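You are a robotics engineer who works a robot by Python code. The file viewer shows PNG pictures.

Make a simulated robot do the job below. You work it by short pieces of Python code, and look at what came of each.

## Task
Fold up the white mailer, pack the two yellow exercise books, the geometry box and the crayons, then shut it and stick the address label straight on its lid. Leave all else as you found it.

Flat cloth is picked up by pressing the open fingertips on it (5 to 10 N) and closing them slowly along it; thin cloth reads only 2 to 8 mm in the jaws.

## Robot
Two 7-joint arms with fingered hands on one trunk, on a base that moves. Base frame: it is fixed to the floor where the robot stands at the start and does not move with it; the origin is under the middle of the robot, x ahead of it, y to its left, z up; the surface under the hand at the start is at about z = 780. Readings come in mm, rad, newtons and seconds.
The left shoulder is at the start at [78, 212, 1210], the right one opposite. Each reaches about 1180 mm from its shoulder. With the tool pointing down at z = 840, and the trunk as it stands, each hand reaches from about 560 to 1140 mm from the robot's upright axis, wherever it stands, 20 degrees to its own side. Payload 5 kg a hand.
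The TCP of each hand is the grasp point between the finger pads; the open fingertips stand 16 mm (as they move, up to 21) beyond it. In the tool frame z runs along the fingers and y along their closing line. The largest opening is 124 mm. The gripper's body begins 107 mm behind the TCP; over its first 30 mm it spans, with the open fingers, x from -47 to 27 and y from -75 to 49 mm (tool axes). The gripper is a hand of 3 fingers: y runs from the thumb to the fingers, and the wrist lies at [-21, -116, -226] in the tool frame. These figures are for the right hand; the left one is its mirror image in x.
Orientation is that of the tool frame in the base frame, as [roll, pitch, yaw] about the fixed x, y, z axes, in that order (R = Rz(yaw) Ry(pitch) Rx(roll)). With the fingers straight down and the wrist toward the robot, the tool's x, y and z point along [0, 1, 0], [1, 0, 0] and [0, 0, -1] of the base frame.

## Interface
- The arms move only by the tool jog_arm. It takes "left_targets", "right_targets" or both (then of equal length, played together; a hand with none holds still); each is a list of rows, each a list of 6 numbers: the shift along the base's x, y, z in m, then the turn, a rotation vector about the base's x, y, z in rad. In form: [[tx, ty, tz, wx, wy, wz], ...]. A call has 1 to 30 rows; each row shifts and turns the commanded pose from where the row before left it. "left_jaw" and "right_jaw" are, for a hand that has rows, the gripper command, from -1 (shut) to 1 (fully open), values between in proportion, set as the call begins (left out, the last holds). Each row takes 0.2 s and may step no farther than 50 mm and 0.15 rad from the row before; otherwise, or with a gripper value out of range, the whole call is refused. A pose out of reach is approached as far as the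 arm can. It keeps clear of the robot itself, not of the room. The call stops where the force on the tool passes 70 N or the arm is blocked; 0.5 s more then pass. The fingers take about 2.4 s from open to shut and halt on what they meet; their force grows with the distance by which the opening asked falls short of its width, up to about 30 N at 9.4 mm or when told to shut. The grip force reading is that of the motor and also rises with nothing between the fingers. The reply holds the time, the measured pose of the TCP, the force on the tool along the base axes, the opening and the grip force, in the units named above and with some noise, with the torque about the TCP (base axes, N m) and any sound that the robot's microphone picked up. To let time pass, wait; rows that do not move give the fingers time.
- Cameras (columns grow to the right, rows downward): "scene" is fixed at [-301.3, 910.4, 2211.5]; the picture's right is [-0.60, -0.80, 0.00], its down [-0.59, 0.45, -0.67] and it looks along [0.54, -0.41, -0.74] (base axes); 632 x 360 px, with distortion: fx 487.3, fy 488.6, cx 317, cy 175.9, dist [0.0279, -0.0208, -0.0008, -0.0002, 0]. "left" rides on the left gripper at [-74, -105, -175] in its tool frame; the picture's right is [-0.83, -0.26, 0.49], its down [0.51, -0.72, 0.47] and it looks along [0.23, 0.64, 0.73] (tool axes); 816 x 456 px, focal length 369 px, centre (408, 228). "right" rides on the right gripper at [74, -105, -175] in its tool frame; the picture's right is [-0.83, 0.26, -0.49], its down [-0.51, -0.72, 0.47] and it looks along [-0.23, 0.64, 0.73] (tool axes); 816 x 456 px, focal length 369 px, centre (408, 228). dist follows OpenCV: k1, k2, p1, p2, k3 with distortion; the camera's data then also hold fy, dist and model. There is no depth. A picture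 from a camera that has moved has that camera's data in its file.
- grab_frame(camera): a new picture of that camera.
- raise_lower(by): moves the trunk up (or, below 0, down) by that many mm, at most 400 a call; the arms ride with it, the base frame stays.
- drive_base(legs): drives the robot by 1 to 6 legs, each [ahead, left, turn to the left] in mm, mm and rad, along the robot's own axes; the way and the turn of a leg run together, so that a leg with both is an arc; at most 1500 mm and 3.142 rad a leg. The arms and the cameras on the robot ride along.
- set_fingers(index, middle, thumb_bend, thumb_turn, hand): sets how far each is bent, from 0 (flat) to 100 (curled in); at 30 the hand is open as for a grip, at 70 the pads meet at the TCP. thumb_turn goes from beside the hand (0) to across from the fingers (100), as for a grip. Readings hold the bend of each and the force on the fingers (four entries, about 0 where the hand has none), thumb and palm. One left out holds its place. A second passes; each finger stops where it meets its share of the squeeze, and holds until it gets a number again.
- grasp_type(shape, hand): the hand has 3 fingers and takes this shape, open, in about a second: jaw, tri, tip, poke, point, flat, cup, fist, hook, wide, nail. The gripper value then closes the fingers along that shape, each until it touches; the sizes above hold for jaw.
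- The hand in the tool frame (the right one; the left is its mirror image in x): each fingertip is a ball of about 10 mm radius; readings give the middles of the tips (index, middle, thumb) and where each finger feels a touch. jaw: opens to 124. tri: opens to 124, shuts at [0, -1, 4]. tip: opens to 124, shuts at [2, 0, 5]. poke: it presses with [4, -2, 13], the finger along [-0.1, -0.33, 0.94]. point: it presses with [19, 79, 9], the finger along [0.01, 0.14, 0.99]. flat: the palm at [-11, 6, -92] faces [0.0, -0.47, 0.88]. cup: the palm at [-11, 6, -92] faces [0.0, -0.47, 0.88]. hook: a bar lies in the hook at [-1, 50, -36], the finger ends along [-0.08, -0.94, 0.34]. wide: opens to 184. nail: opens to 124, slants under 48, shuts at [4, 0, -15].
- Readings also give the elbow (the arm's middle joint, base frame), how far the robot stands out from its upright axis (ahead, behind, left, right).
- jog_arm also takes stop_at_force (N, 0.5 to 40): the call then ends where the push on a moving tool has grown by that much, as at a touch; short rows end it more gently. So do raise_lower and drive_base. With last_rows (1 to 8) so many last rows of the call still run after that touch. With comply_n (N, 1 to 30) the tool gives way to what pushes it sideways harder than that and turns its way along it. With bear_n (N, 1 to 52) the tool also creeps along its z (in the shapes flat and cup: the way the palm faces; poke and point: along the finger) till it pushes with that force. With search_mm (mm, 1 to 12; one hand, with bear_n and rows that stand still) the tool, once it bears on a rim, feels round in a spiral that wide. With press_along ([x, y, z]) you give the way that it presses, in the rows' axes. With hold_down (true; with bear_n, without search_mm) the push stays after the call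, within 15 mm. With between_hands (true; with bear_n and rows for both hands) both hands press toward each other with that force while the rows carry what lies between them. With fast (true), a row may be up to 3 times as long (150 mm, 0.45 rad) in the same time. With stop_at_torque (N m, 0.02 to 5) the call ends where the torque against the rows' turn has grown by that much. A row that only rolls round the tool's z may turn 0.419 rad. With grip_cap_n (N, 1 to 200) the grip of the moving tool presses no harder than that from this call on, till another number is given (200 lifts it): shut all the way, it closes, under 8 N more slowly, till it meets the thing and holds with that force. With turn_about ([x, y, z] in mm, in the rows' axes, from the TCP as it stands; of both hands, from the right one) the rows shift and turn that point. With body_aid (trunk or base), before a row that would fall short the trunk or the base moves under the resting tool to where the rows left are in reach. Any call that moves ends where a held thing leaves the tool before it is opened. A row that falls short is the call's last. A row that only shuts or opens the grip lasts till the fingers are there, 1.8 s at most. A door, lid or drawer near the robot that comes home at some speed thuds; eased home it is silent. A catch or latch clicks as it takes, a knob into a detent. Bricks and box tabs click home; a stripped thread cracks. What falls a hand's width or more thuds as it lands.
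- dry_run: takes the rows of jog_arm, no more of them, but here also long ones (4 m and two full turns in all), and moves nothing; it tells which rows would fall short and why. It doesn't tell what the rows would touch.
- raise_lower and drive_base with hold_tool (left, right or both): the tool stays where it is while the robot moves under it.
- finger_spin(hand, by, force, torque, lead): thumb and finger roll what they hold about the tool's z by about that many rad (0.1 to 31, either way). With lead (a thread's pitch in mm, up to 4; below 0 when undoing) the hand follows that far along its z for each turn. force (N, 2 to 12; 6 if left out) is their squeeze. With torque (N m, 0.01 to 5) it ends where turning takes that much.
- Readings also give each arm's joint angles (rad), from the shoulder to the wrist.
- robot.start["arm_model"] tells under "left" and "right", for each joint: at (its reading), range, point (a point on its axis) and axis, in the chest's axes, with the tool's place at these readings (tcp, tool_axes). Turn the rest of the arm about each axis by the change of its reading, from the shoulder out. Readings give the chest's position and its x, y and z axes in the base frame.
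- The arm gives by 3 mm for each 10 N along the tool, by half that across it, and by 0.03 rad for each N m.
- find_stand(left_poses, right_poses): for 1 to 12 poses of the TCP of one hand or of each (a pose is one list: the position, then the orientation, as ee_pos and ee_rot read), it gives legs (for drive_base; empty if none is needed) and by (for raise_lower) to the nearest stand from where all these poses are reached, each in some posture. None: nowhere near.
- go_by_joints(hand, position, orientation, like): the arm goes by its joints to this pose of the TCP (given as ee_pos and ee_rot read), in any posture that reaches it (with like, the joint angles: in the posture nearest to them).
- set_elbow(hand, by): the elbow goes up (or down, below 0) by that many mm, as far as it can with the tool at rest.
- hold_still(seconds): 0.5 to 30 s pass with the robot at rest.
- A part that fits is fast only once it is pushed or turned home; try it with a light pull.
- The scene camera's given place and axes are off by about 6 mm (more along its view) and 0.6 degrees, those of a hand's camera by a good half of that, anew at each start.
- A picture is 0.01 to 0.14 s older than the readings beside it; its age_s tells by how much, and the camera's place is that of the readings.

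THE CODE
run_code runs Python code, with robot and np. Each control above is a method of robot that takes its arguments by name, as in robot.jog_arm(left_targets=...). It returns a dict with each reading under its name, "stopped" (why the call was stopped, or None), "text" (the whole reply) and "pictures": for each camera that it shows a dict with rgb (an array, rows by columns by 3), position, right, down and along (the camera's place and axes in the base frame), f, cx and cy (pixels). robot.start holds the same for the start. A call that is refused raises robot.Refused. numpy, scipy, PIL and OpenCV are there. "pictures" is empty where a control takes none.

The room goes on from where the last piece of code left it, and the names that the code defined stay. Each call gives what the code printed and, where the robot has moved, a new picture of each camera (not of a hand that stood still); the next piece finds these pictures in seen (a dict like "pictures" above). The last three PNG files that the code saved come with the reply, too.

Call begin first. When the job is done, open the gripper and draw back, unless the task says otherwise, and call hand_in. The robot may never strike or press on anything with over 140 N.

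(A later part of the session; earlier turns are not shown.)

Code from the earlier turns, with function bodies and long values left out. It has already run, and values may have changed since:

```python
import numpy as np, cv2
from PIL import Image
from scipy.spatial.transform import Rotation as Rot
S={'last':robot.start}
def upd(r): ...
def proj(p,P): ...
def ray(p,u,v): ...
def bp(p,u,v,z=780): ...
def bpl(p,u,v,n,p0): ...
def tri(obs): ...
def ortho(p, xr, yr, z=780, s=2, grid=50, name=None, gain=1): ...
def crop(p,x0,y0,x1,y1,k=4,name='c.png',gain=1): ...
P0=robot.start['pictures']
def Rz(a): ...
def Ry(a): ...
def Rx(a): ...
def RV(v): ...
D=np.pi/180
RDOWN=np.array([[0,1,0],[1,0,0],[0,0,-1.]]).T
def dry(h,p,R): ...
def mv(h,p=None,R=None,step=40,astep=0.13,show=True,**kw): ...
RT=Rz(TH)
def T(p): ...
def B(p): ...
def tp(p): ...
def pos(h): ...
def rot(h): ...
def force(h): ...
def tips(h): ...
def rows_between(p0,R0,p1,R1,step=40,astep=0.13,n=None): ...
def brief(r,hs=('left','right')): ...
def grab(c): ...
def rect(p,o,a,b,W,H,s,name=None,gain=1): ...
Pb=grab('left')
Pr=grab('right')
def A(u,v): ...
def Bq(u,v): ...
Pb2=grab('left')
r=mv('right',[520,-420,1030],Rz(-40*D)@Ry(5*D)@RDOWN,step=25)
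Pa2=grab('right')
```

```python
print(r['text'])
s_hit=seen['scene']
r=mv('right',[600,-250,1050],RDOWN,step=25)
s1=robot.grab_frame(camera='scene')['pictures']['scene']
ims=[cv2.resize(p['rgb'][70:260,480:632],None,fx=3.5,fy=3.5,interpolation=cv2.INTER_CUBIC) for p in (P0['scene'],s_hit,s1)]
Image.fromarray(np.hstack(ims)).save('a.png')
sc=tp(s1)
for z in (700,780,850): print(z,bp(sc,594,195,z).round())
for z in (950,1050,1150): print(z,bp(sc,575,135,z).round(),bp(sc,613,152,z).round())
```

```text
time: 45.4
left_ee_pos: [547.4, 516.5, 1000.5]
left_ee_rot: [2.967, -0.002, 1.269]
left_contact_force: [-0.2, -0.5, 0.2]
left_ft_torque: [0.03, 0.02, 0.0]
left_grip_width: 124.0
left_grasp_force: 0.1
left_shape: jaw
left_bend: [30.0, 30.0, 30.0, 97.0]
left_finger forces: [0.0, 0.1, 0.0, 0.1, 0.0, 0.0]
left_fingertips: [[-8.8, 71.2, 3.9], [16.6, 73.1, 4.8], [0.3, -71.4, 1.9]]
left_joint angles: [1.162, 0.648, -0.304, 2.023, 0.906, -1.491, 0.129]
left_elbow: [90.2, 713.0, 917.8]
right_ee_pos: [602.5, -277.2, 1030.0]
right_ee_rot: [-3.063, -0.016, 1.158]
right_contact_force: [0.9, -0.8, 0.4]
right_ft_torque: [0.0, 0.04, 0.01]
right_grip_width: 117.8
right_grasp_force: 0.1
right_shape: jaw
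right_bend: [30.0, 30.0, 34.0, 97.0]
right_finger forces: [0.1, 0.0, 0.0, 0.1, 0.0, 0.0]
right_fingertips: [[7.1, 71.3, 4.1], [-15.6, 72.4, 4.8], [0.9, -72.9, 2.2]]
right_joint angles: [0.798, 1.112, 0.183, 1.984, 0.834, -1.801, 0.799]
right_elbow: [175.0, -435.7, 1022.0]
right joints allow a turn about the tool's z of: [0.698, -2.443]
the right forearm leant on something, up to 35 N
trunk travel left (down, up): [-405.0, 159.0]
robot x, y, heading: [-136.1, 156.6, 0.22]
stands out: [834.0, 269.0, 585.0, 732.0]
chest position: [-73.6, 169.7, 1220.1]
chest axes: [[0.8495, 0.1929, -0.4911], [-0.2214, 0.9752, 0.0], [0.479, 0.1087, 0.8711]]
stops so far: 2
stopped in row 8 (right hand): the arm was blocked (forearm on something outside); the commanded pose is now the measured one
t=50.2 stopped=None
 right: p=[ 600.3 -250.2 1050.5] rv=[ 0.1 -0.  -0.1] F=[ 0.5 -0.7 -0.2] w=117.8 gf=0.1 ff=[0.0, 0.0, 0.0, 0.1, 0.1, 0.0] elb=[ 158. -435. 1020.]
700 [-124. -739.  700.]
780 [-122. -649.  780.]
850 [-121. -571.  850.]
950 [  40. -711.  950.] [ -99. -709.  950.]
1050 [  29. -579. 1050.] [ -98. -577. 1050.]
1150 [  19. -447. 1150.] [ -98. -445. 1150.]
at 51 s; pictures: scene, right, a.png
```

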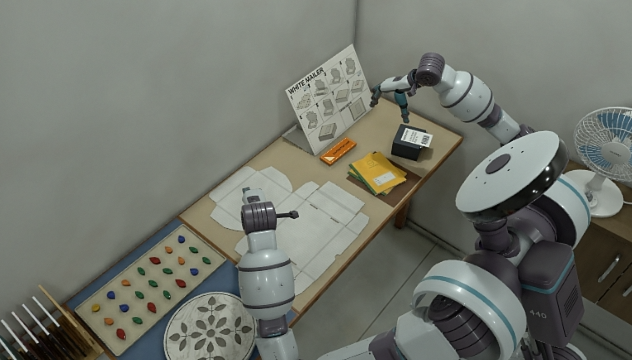

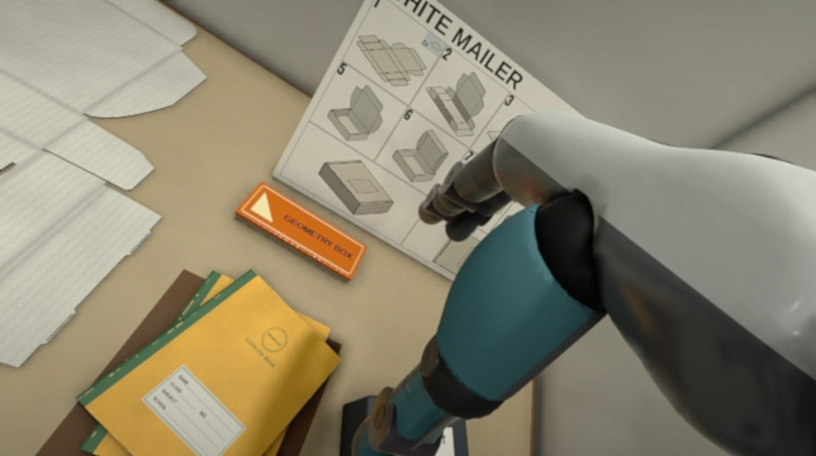

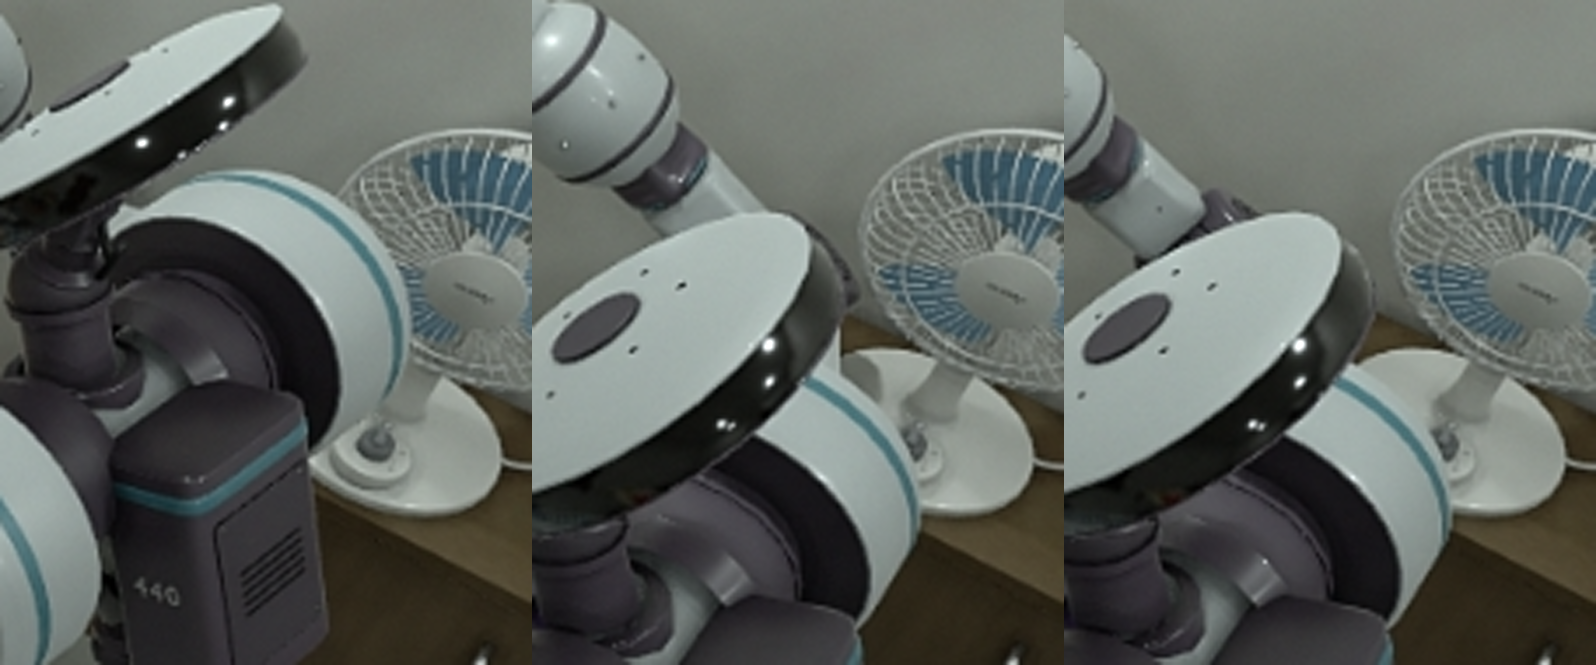

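```python
r=mv('right',[640,-130,1040],RDOWN,step=25)
R=Rz(-60*D)@Ry(-20*D)@RDOWN
dry('left',[400,330,880],R)
```

```text
t=54.7 stopped=None
 right: p=[ 640.  -129.6 1038.7] rv=[ 0.   0.1 -0.2] F=[ 0.2  0.1 -0.3] w=117.8 gf=0.1 ff=[0.0, 0.1, 0.0, 0.0, 0.0, 0.0] elb=[ 247. -370.  996.]
every row is in reach
left fingertips at the last pose, as now bent (base frame): [[358.0, 352.0, 900.0], [377.0, 368.0, 899.0], [273.0, 458.0, 853.0]]
at 55 s; pictures: scene, right
```

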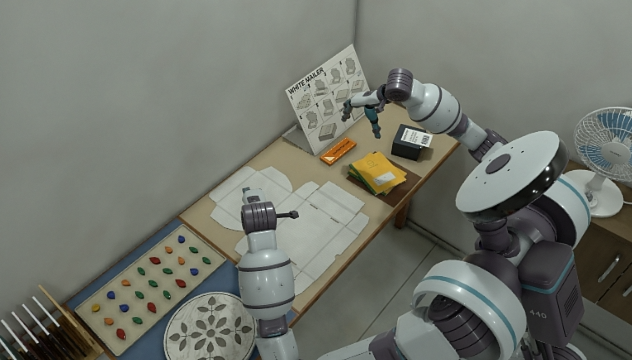

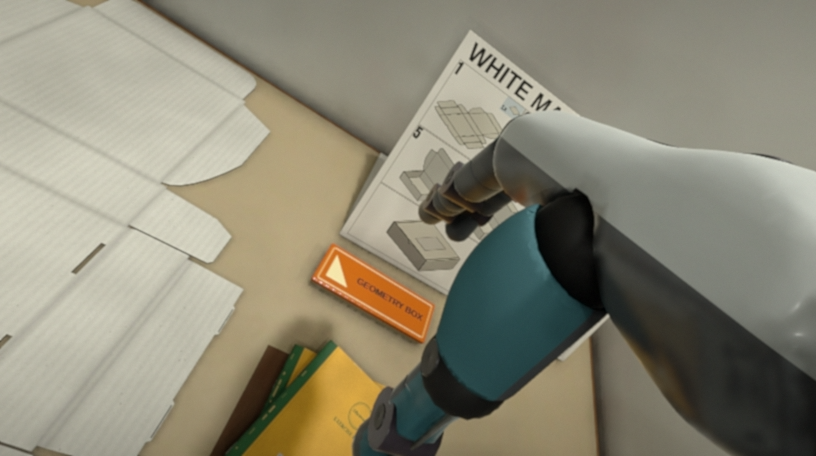

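```python
r=mv('left',[400,330,900],Rz(-60*D)@Ry(-20*D)@RDOWN,step=25)
Pb3=grab('left')
Image.fromarray(Pb3['rgb']).resize((1632,912),Image.BICUBIC).save('a.png')
```

```text
t=60.6 stopped=None
 left: p=[398.1 327.8 901.9] rv=[-10.7 -18.3 -59.4] F=[0.1 0.7 1. ] w=124.0 gf=0.1 ff=[0.0, 0.0, 0.1, 0.0, 0.0, 0.1] elb=[  7. 734. 872.]
at 62 s; pictures: scene, left, a.png
```

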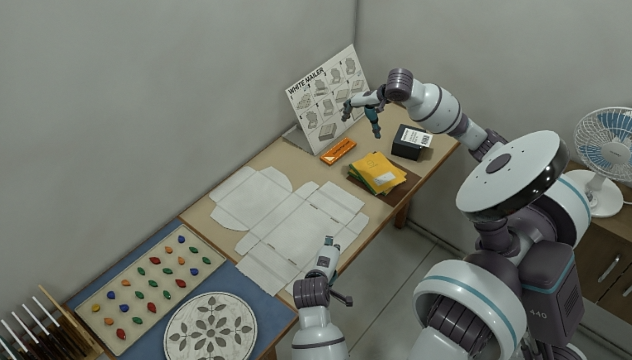

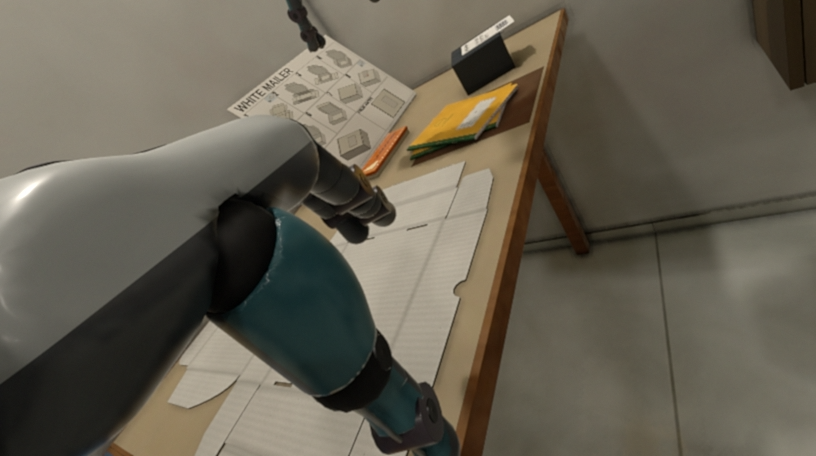

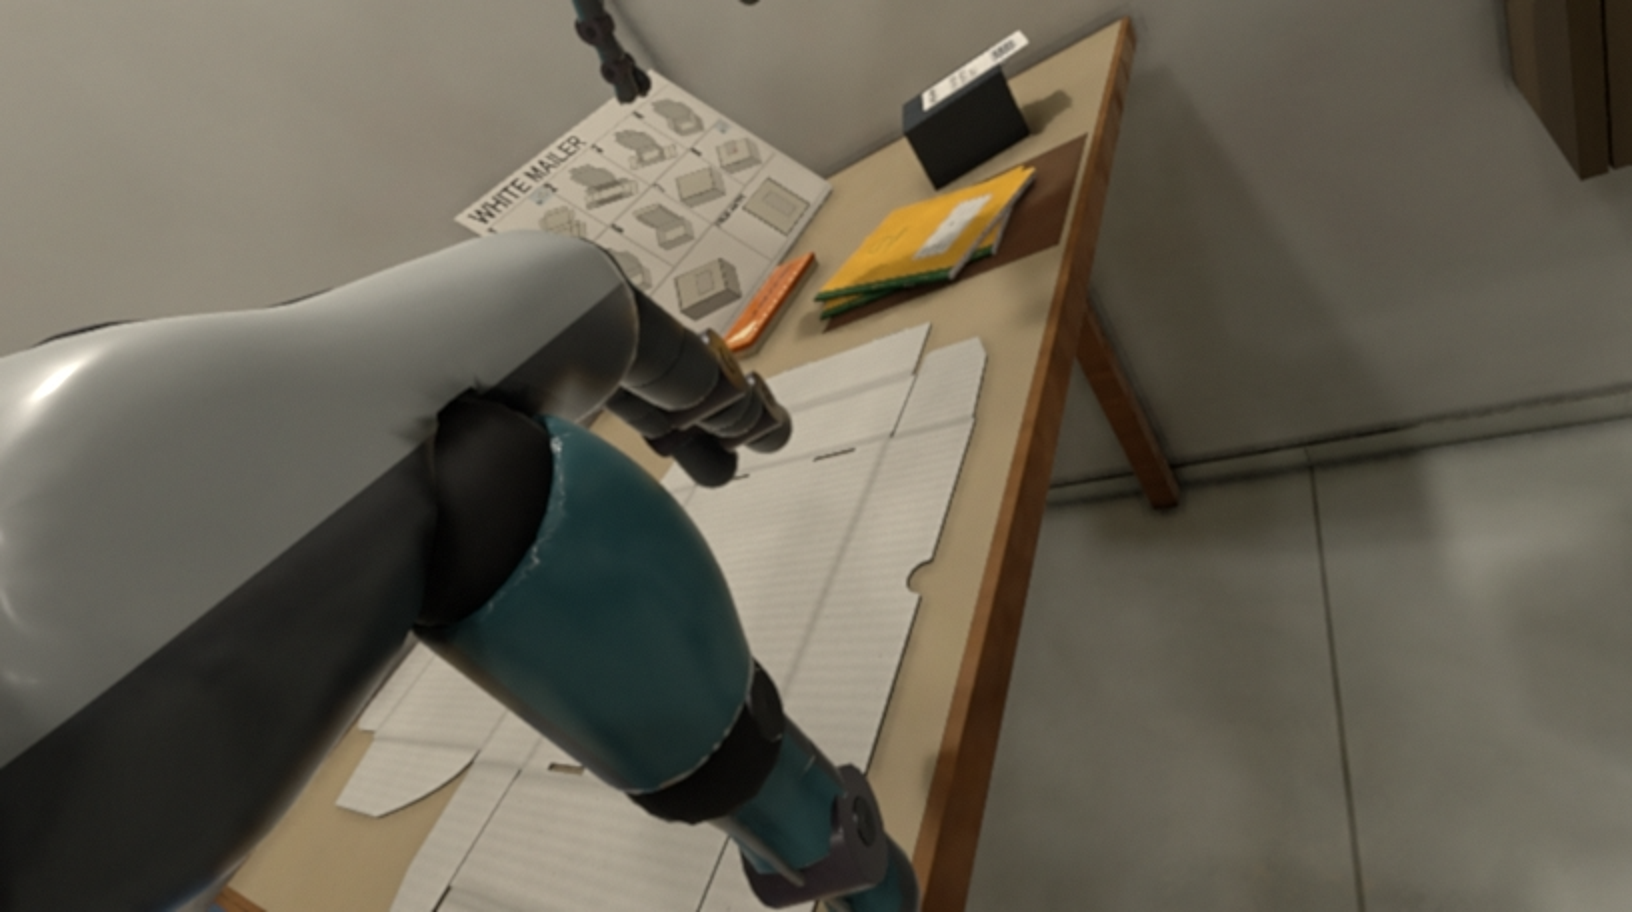

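```python
r=mv('left',[520,520,1080],Rz(0*D)@Ry(-25*D)@RDOWN,step=30)
r=mv('left',[450,750,1150],Rz(45*D)@Ry(-25*D)@RDOWN,step=30)
a=grab('left')
r=mv('left',[250,900,1150],Rz(90*D)@Ry(-25*D)@RDOWN,step=30)
b=grab('left')
Image.fromarray(np.vstack([a['rgb'],b['rgb']])).resize((1224,1368),Image.BICUBIC).save('a.png')
```

```text
t=66.0 stopped=None
 left: p=[ 523.3  521.5 1076.9] rv=[ -0.4 -24.9   0. ] F=[ 0.1 -0.1 -0.6] w=124.0 gf=0.1 ff=[0.0, 0.1, 0.1, 0.0, 0.0, 0.0] elb=[102. 747. 908.]
t=68.8 stopped=None
 left: p=[ 449.   750.2 1148. ] rv=[ 10.  -23.6  44.3] F=[-0.2 -1.1 -0.2] w=124.0 gf=0.2 ff=[0.0, 0.1, 0.0, 0.0, 0.0, 0.0] elb=[ 70. 797. 962.]
t=72.7 stopped=None
 left: p=[ 251.8  899.3 1153.8] rv=[ 19.3 -19.6  88.4] F=[ 0.5 -0.6  0.3] w=124.0 gf=0.1 ff=[0.1, 0.0, 0.1, 0.0, 0.0, 0.0] elb=[-184.  842. 1235.]
at 74 s; pictures: scene, left, a.png
```

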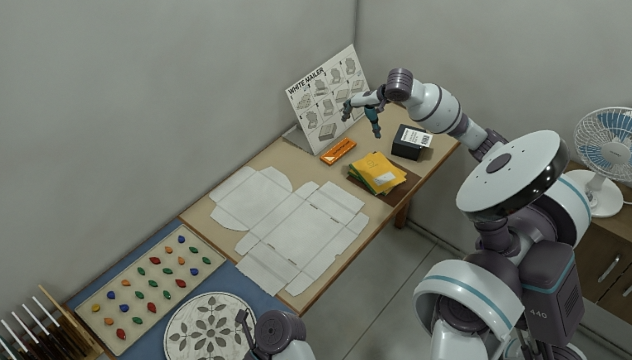

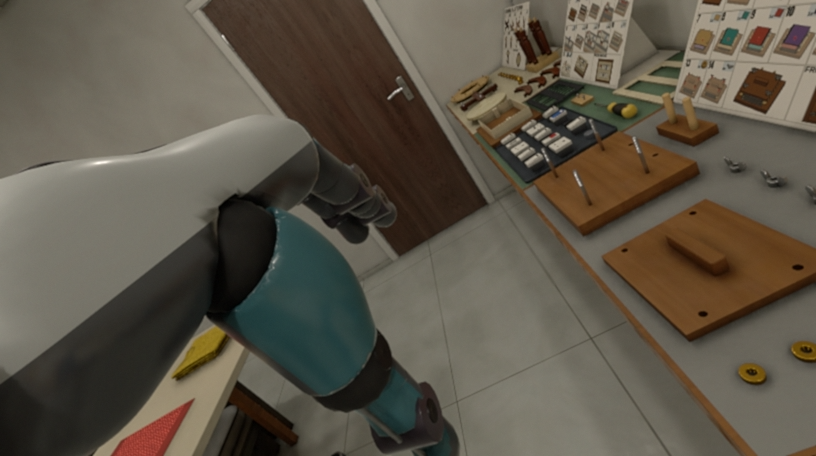

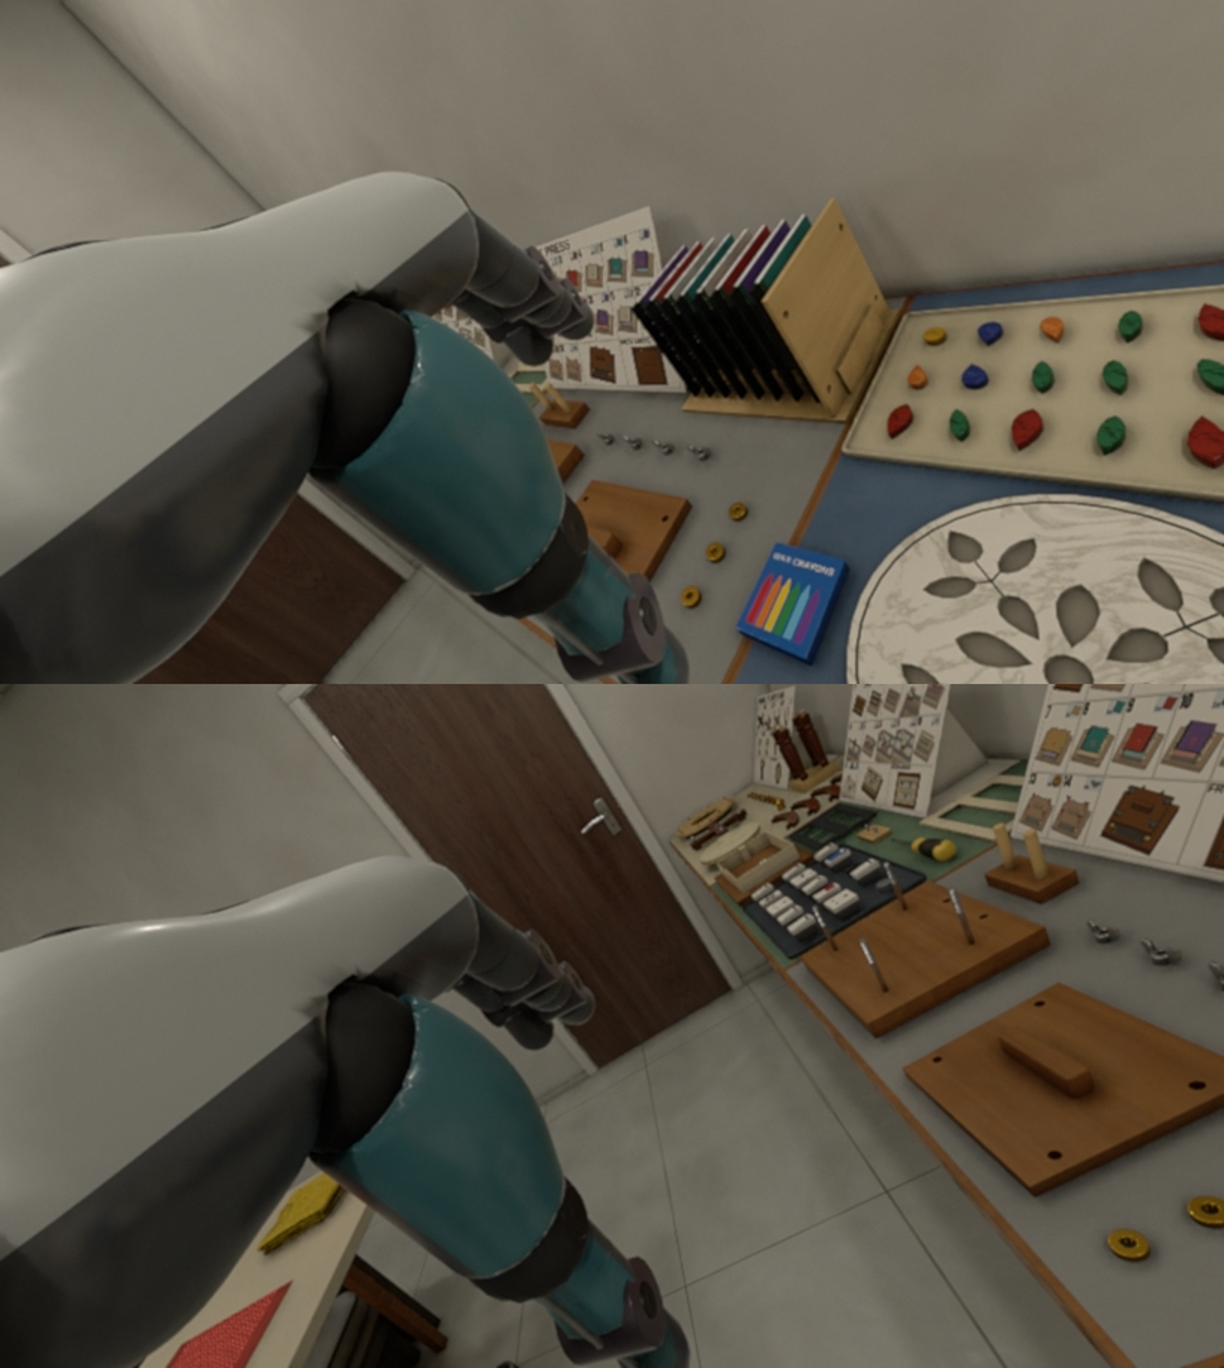

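```python
for u,v in [(776,544),(848,561),(812,655),(738,628)]: print(bp(a,u/1.5,v/1.5,795).round())
for u,v in [(372,1213),(310,1365),(140,1365)]: print('rear table',bp(b,u/1.5,v/1.5-456,780).round())
print(bp(b,445/1.5,1345/1.5-456,0).round())
r=mv('left',[450,750,1100],Rz(40*D)@Ry(-15*D)@RDOWN,step=30)
a2=grab('left')
r=mv('left',[600,500,1000],Rz(0*D)@Ry(-10*D)@RDOWN,step=30)
ortho(a2,(400,750),(600,1050),z=795,s=3,name='a.png')
```

```text
[600. 937. 795.]
[604. 861. 795.]
[514. 857. 795.]
[508. 933. 795.]
rear table [-597. 1631.  780.]
rear table [-570. 1291.  780.]
rear table [-1313.  1561.   780.]
[-1181.  1963.     0.]
t=78.6 stopped=None
 left: p=[ 448.7  751.2 1099.5] rv=[  5.3 -14.2  39.8] F=[-0.2  0.5  0.5] w=124.0 gf=0.0 ff=[0.1, 0.0, 0.0, 0.1, 0.0, 0.1] elb=[ -74.  870. 1195.]
t=82.3 stopped=None
 left: p=[ 600.5  499.4 1002. ] rv=[ -0.1 -10.4   0.1] F=[-0.2 -0.3  0.3] w=124.0 gf=0.1 ff=[0.0, 0.0, 0.0, 0.1, 0.0, 0.0] elb=[ 144.  845. 1236.]
at 83 s; pictures: scene, left, a.png
```

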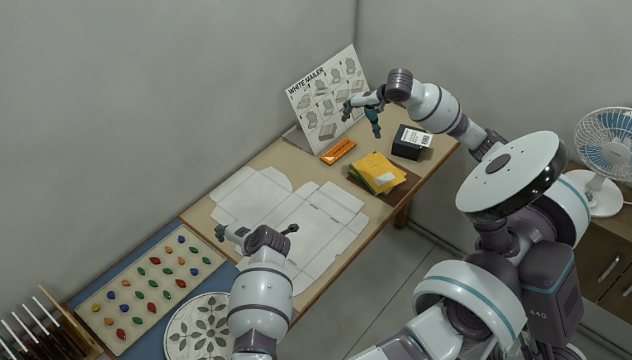

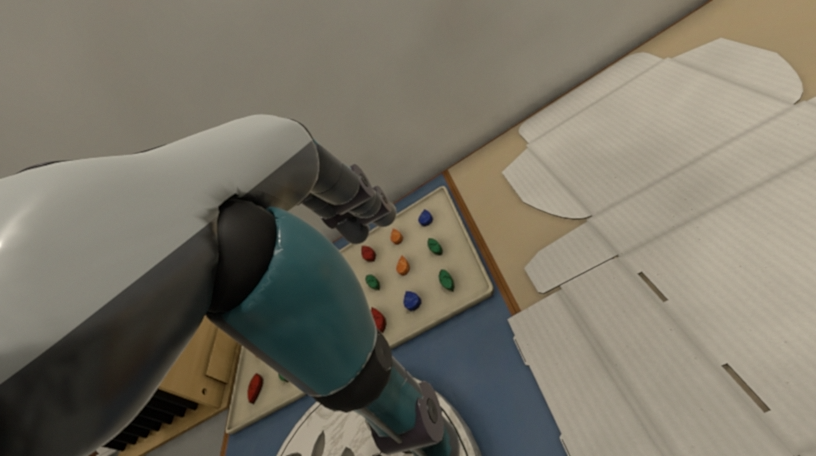

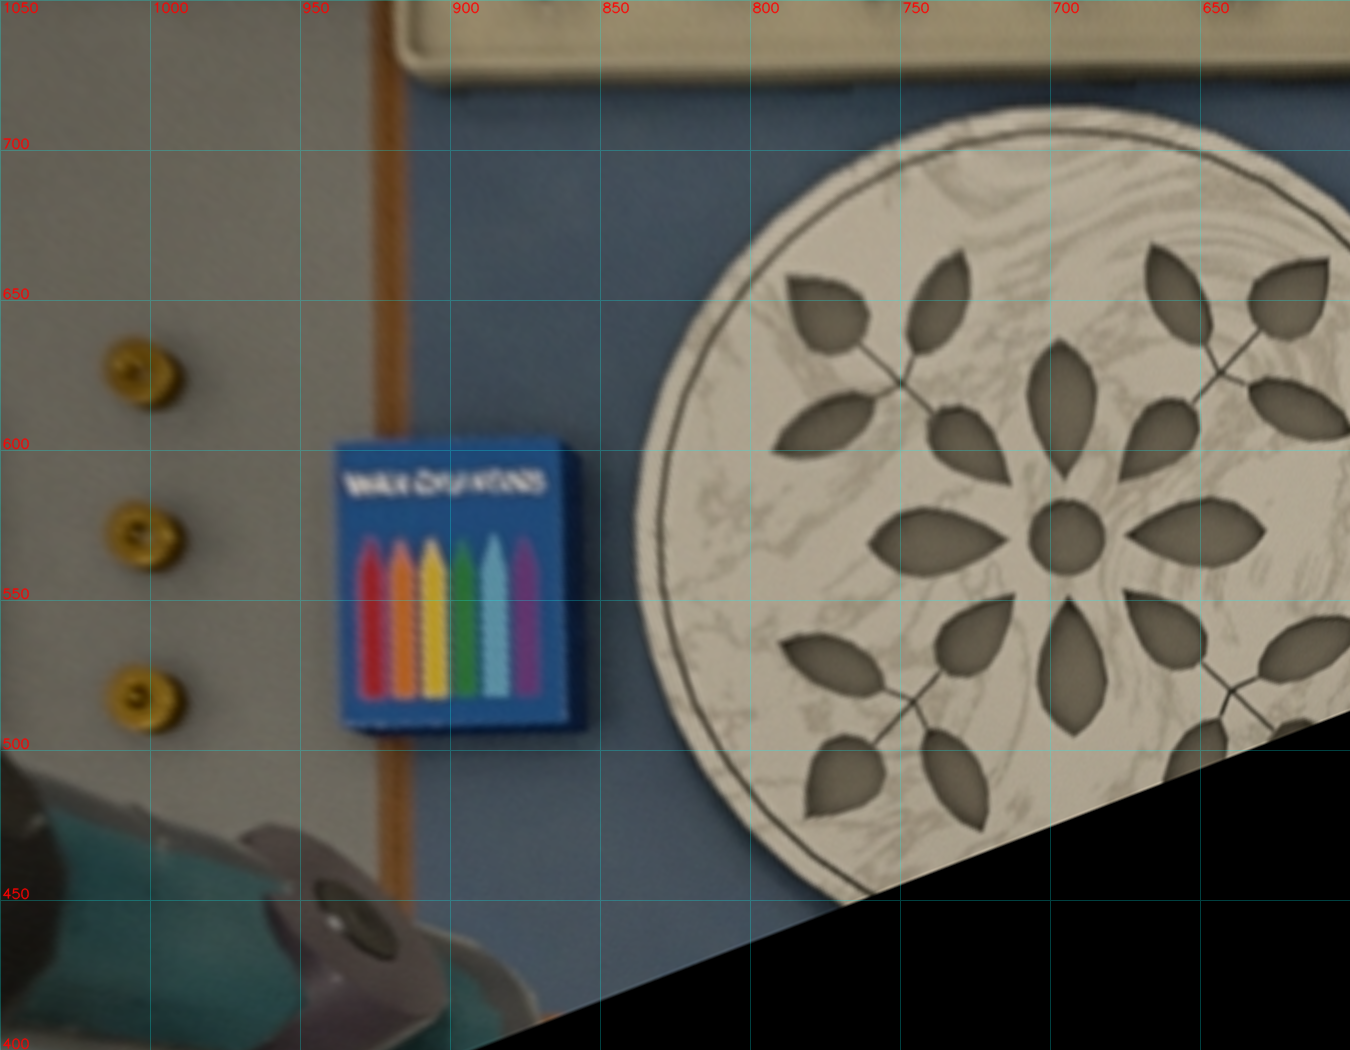

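```python
r=mv('right',[640,0,960],RDOWN,step=30)
r=mv('left',[720,230,930],Rz(-70*D)@Ry(-35*D)@RDOWN,step=30)
ims=[]
def shape(h,s):
    r=upd(robot.grasp_type(shape=s,hand=h)); r=upd(robot.hold_still(seconds=0.5)); print(s,r[h+'_fingertips'],r[h+'_bend'],r[h+'_grip_width']); return r
def jaw(h,v,n=3,**kw):
    r=upd(robot.jog_arm(**{h+'_targets':[[0]*6]*n,h+'_jaw':float(v)},**kw)); return r
def side(p,h,name=None,s=3):
    c=pos(h); return rect(p,c+[130,0,200],[-1,0,0],[0,0,-1],300,240,s,name,1.5)
shape('right','nail'); p=grab('left'); ims.append(side(p,'right',s=2.5))
r=jaw('right',-0.4); print(r['right_fingertips'],r['right_bend'],r['right_grip_width']); p=grab('left'); ims.append(side(p,'right',s=2.5))
shape('right','poke'); p=grab('left'); ims.append(side(p,'right',s=2.5))
shape('right','point'); p=grab('left'); ims.append(side(p,'right',s=2.5))
Image.fromarray(np.vstack([np.hstack(ims[:2]),np.hstack(ims[2:])])).save('a.png')
```

```text
t=86.3 stopped=None
 right: p=[641.3   2.6 958.3] rv=[-0.1  0.1 -0.2] F=[ 0.2  0.3 -0.7] w=117.8 gf=0.0 ff=[0.0, 0.0, 0.1, 0.1, 0.0, 0.0] elb=[ 281. -298.  940.]
t=89.4 stopped=None
 left: p=[719.7 231.5 930. ] rv=[-21.4 -30.7 -67.7] F=[ 0.5 -0.1  0.7] w=124.0 gf=0.0 ff=[0.0, 0.0, 0.1, 0.0, 0.1, 0.0] elb=[ 369.  665. 1296.]
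nail [[0.3, 70.4, 3.1], [-12.8, -4.2, -56.8], [0.9, -72.9, 2.2]] [31.0, 93.0, 34.0, 97.0] 110.4
[[4.1, 28.4, -14.4], [-13.3, -5.4, -56.8], [3.2, -29.8, -16.8]] [70.0, 93.0, 50.0, 100.0] 37.1
poke [[5.1, 0.7, 4.0], [-12.8, -4.8, -56.8], [8.3, -3.8, -49.9]] [71.0, 93.0, 100.0, 100.0] 0.3
point [[19.3, 78.0, -0.3], [-13.5, -9.7, -69.4], [22.5, 37.6, -31.9]] [28.0, 100.0, 99.0, 86.0] 118.9
at 99 s; pictures: scene, right, left, a.png
```

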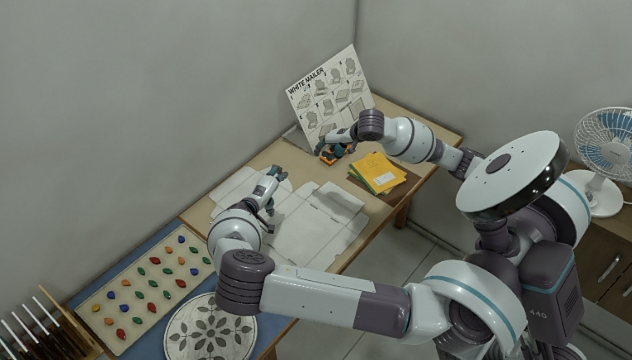

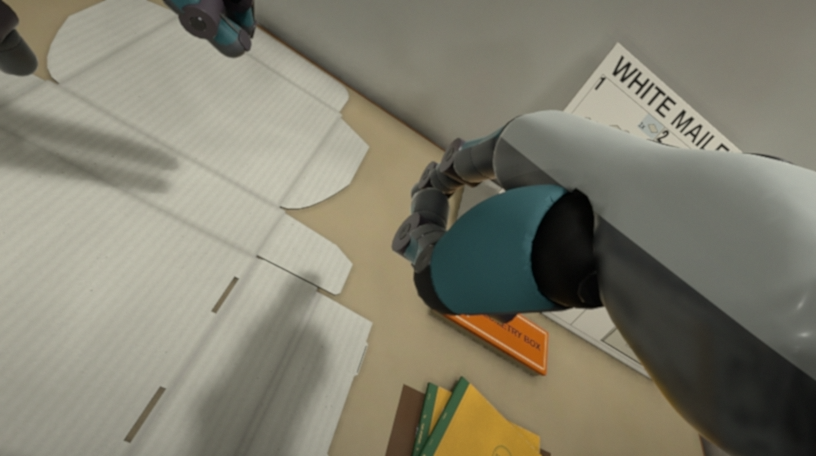

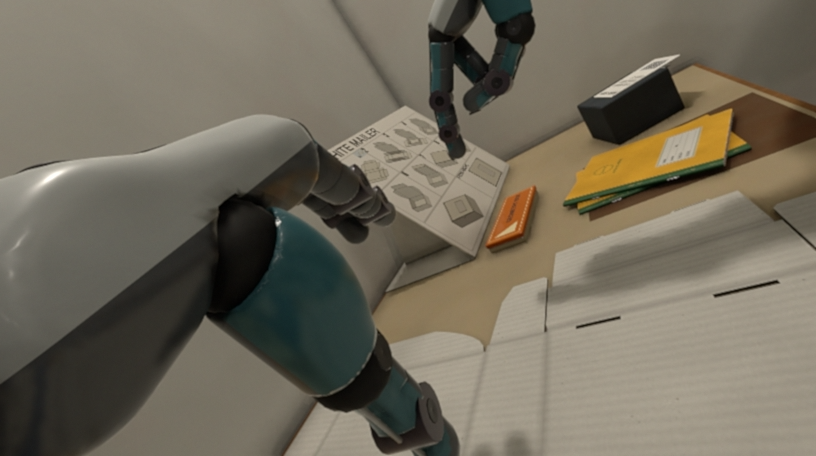

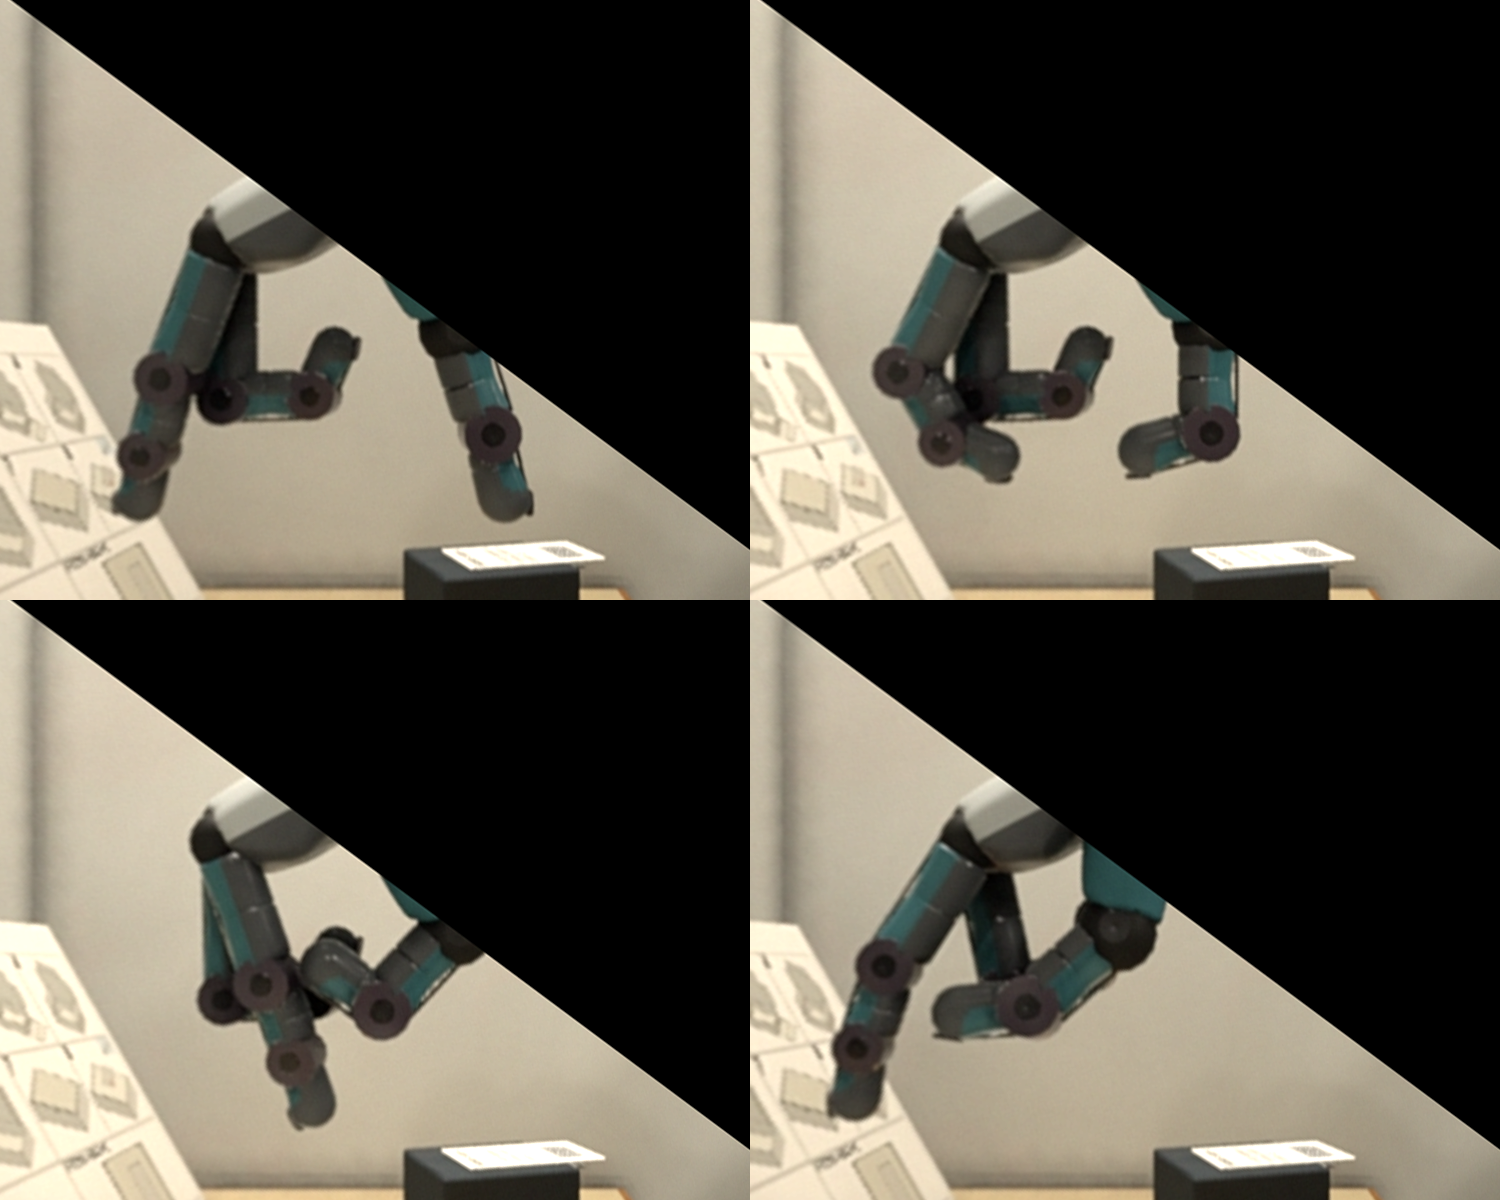

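```python
print(S['last']['left_joint angles'],S['last']['right_joint angles'])
r=mv('left',[650,420,980],Rz(-40*D)@Ry(-10*D)@RDOWN,step=30)
r=upd(robot.set_elbow(hand='left',by=-280)); brief(r,('left',)); print(r['left_joint angles'])
shape('right','poke')
def touch(h,d,F=2,show=True,**kw):
    d=np.array(d,float); n=int(np.ceil(np.linalg.norm(d)/2)); n=min(n,30)
    rows=[[float(a) for a in list(B(d)/n/1000)+[0,0,0]]]*n
    r=upd(robot.jog_arm(**{h+'_targets':rows},stop_at_force=F,**kw))
    if show: brief(r,(h,))
    return r
R=Rz(30*D)@RDOWN
r=mv('right',[740,-40,815],R,step=30)
r=touch('right',[0,0,-30]); r=upd(robot.hold_still(seconds=0.5)); print(tips('right')[0],force('right'))
r=mv('right',pos('right')+[0,0,20],R)
r=mv('right',[620,150,812],R,step=30)
r=touch('right',[0,0,-30]); r=upd(robot.hold_still(seconds=0.5)); print(tips('right')[0],force('right'))
print(r['text'])
```

```text
[-0.763, 2.496, 0.735, 1.567, 0.792, 0.545, 0.84] [1.279, 0.637, -0.576, 2.037, 0.602, -1.737, 0.733]
t=101.0 stopped=None
 left: p=[649.8 421.4 980.4] rv=[ -3.4  -9.8 -39.5] F=[-0.5  0.5  0. ] w=124.0 gf=0.1 ff=[0.1, 0.1, 0.1, 0.0, 0.1, 0.1] elb=[ 253.  687. 1480.]
t=103.9 stopped=None
 left: p=[651.4 422.1 978.4] rv=[ -3.3  -9.5 -39.7] F=[ 0.1 -0.3  0. ] w=124.0 gf=0.0 ff=[0.0, 0.0, 0.0, 0.0, 0.0, 0.0] elb=[ 235.  740. 1427.]
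[-0.262, 2.307, 0.407, 1.932, -1.108, 0.14, 3.033]
poke [[4.0, 3.1, 4.3], [-12.3, -3.5, -57.2], [8.7, -4.6, -46.4]] [70.0, 93.0, 100.0, 99.0] 0.1
t=107.8 stopped=None
 right: p=[740.6 -42.3 815.6] rv=[ 0.2 -0.  30. ] F=[-1.5  0.4  0. ] w=0.1 gf=0.0 ff=[0.1, 0.0, 0.1, 0.0, 0.0, 0.0] elb=[ 260. -301.  935.]
t=110.8 stopped=stopped in row 13 (right hand): the force on the tool changed by as much as was asked; the commanded pose now lies on the row's line, as far along as the tool got
 right: p=[739.1 -42.4 795.5] rv=[ 0.3  0.1 30. ] F=[-0.2 -0.1 -0.1] w=0.1 gf=0.1 ff=[0.2, 0.0, 0.0, 0.0, 0.1, 0.0] elb=[ 255. -298.  927.]
[737.33831769 -37.56512855 791.42522561] [-0.35869201 -0.22658342 -0.1       ]
t=112.0 stopped=None
 right: p=[739.1 -43.  815.4] rv=[-0.4 -0.3 30. ] F=[ 0.1  0.2 -0.2] w=0.1 gf=0.1 ff=[0.0, 0.1, 0.1, 0.0, 0.0, 0.0] elb=[ 264. -300.  934.]
t=114.0 stopped=None
 right: p=[618.8 151.6 812.2] rv=[ 0.2  0.3 30. ] F=[0.  0.9 1.6] w=0.1 gf=0.0 ff=[0.1, 0.0, 0.1, 0.1, 0.1, 0.1] elb=[ 258. -235.  874.]
t=116.2 stopped=stopped in row 9 (right hand): the force on the tool changed by as much as was asked; the commanded pose now lies on the row's line, as far along as the tool got
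 right: p=[621.1 152.3 798.1] rv=[ 0.3  0.4 30. ] F=[0.6 0.2 0.3] w=0.1 gf=0.0 ff=[0.3, 0.0, 0.1, 0.0, 0.0, 0.0] elb=[ 256. -235.  872.]
  ! right_touch: [[8.1, 5.6, 14.4], -, -]
[619.18060672 157.11425094 794.02626372] [0.03456268 0.60729352 0.2       ]
time: 116.7
left_ee_pos: [542.5, 555.0, 978.6]
left_ee_rot: [2.969, -0.004, 1.099]
left_contact_force: [0.4, 0.4, 0.2]
left_mean force: [-0.06, -0.05, 0.18]
left_ft_torque: [-0.01, 0.01, 0.0]
left_grip_width: 124.0
left_grasp_force: 0.0
left_shape: jaw
left_bend: [30.0, 30.0, 30.0, 97.0]
left_finger forces: [0.0, 0.0, 0.1, 0.1, 0.1, 0.0]
left_fingertips: [[-8.8, 71.2, 3.9], [16.6, 73.1, 4.8], [0.3, -71.4, 1.9]]
left_joint angles: [-0.262, 2.307, 0.405, 1.934, -1.107, 0.14, 3.03]
left_elbow: [66.1, 774.0, 1427.0]
right_ee_pos: [572.3, 285.3, 798.1]
right_ee_rot: [-3.136, -0.006, 2.317]
right_contact_force: [-0.1, 0.6, 0.2]
right_mean force: [0.17, 0.17, 0.57]
right_ft_torque: [0.0, 0.03, -0.01]
right_grip_width: 0.1
right_grasp_force: 0.0
right_shape: poke
right_bend: [71.0, 93.0, 100.0, 100.0]
right_finger forces: [0.5, 0.1, 0.0, 0.1, 0.0, 0.0]
right_fingertips: [[5.1, 0.8, 4.1], [-12.3, -3.5, -57.2], [9.2, -4.3, -49.0]]
right_touch: [[7.3, 5.2, 14.6], -, -]
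right_joint angles: [1.129, 0.494, -0.744, 1.913, 0.606, -1.374, 0.358]
right_elbow: [301.0, -173.0, 872.3]
trunk travel left (down, up): [-405.0, 158.0]
robot x, y, heading: [-136.2, 156.7, 0.22]
stands out: [832.0, 269.0, 653.0, 509.0]
chest position: [-74.0, 169.2, 1220.0]
chest axes: [[0.85, 0.1931, -0.4902], [-0.2216, 0.9751, 0.0], [0.478, 0.1086, 0.8716]]
stops so far: 2
at 117 s; pictures: scene, right, left
```

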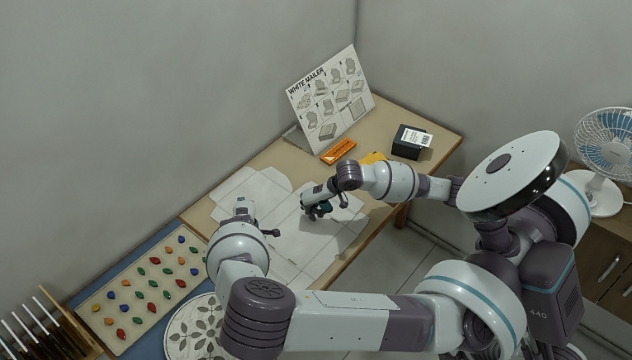

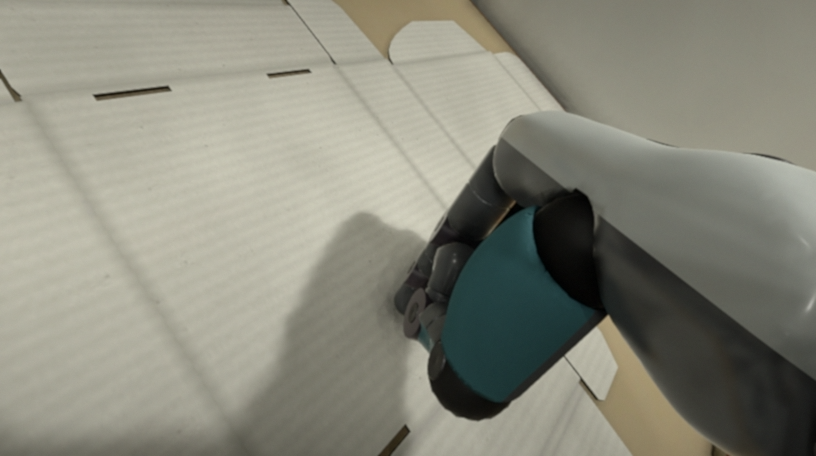

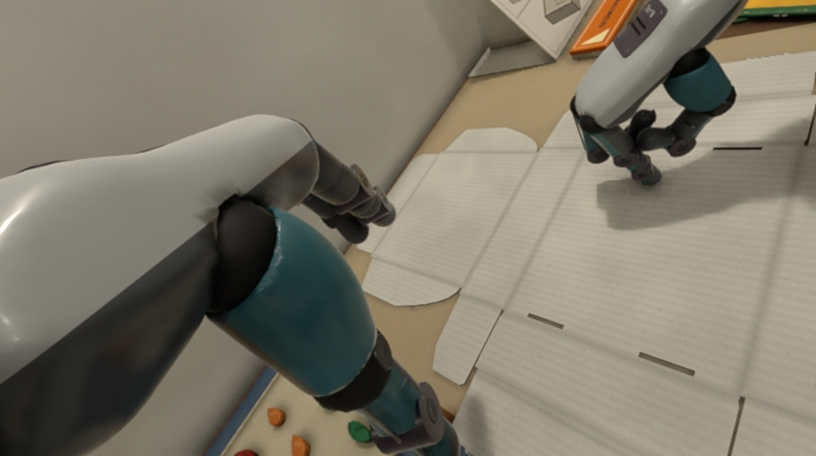

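```python
r=mv('right',[620,100,880],Rz(30*D)@RDOWN,step=30)
r=mv('right',[620,-30,900],Rz(30*D)@RDOWN,step=30)
r=mv('left',[600,520,1080],None,step=30)
def gj(h,p,R,like):
    e=Rot.from_matrix(RT@R).as_euler('xyz')
    r=upd(robot.go_by_joints(hand=h,position=[float(a) for a in B(p)],orientation=[float(a) for a in e],like=[float(a) for a in like])); brief(r,(h,)); print(r[h+'_joint angles']); return r
try:
    r=gj('left',[600,520,1060],Rz(-20*D)@Ry(-10*D)@RDOWN,[1.162, 0.648, -0.304, 2.023, 0.906, -1.491, 0.129])
except robot.Refused as e: print(e)
```

```text
t=118.1 stopped=None
 right: p=[620.1  98.9 882. ] rv=[-0.  -0.3 29.9] F=[0.6 0.5 0.3] w=0.1 gf=0.0 ff=[0.0, 0.1, 0.1, 0.1, 0.0, 0.0] elb=[ 264. -274.  910.]
t=119.6 stopped=None
 right: p=[618.4 -29.7 898.1] rv=[-0.1 -0.2 29.9] F=[-0.1 -0.5 -0.3] w=0.1 gf=0.0 ff=[0.1, 0.1, 0.1, 0.1, 0.0, 0.0] elb=[ 209. -354.  939.]
t=121.3 stopped=None
 left: p=[ 600.2  517.6 1078.2] rv=[ -3.3  -9.7 -39.7] F=[-0.  -0.1 -0.2] w=124.0 gf=0.0 ff=[0.0, 0.1, 0.0, 0.0, 0.0, 0.0] elb=[ 115.  797. 1438.]
t=126.4 stopped=None
 left: p=[ 600.4  518.5 1059.5] rv=[ -1.7 -10.  -19.6] F=[-0.6  0.8 -0.4] w=123.9 gf=0.1 ff=[0.0, 0.1, 0.0, 0.1, 0.0, 0.0] elb=[ 131.  831. 1089.]
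[1.246, 1.197, -0.463, 2.096, 1.183, -1.199, 0.37]
at 126 s; pictures: scene, right, left
```

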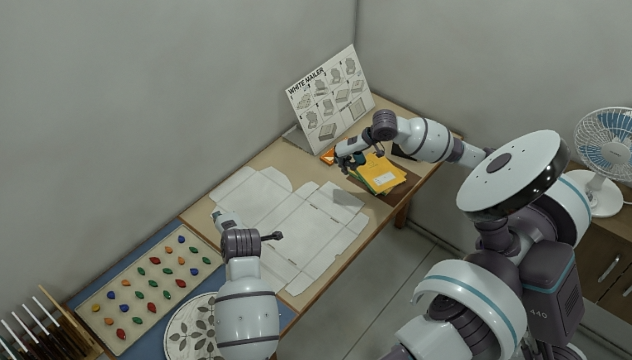

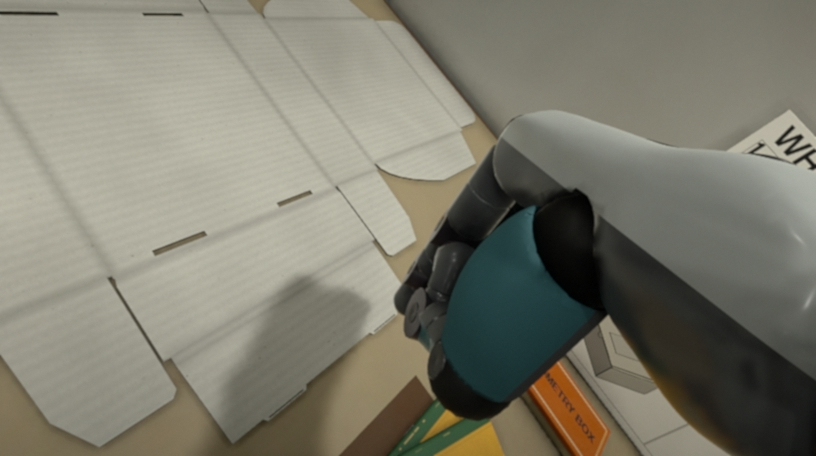

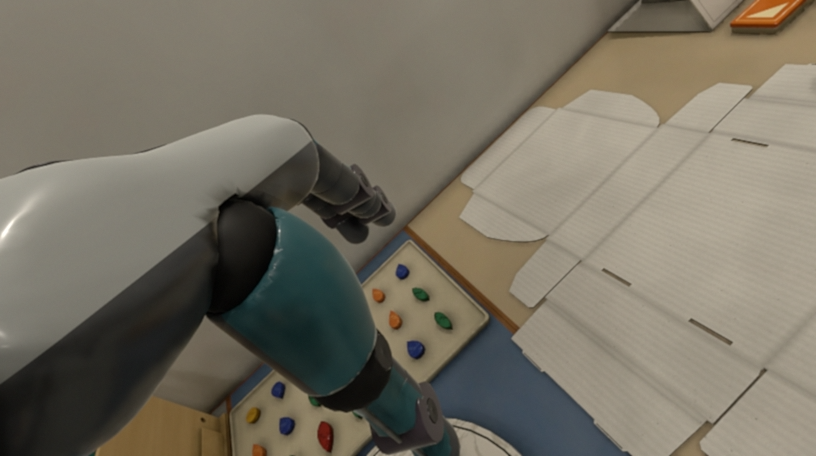

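```python
Vr=grab('right');Vl=grab('left')
ortho(Vr,(430,800),(-60,260),z=783.5,s=3.6,grid=20,name='a.png',gain=1.2)
ortho(Vl,(480,1040),(100,500),z=783.5,s=2.6,grid=20,name='b.png',gain=1.2)
```

```text
at 126 s; pictures: a.png, b.png
```

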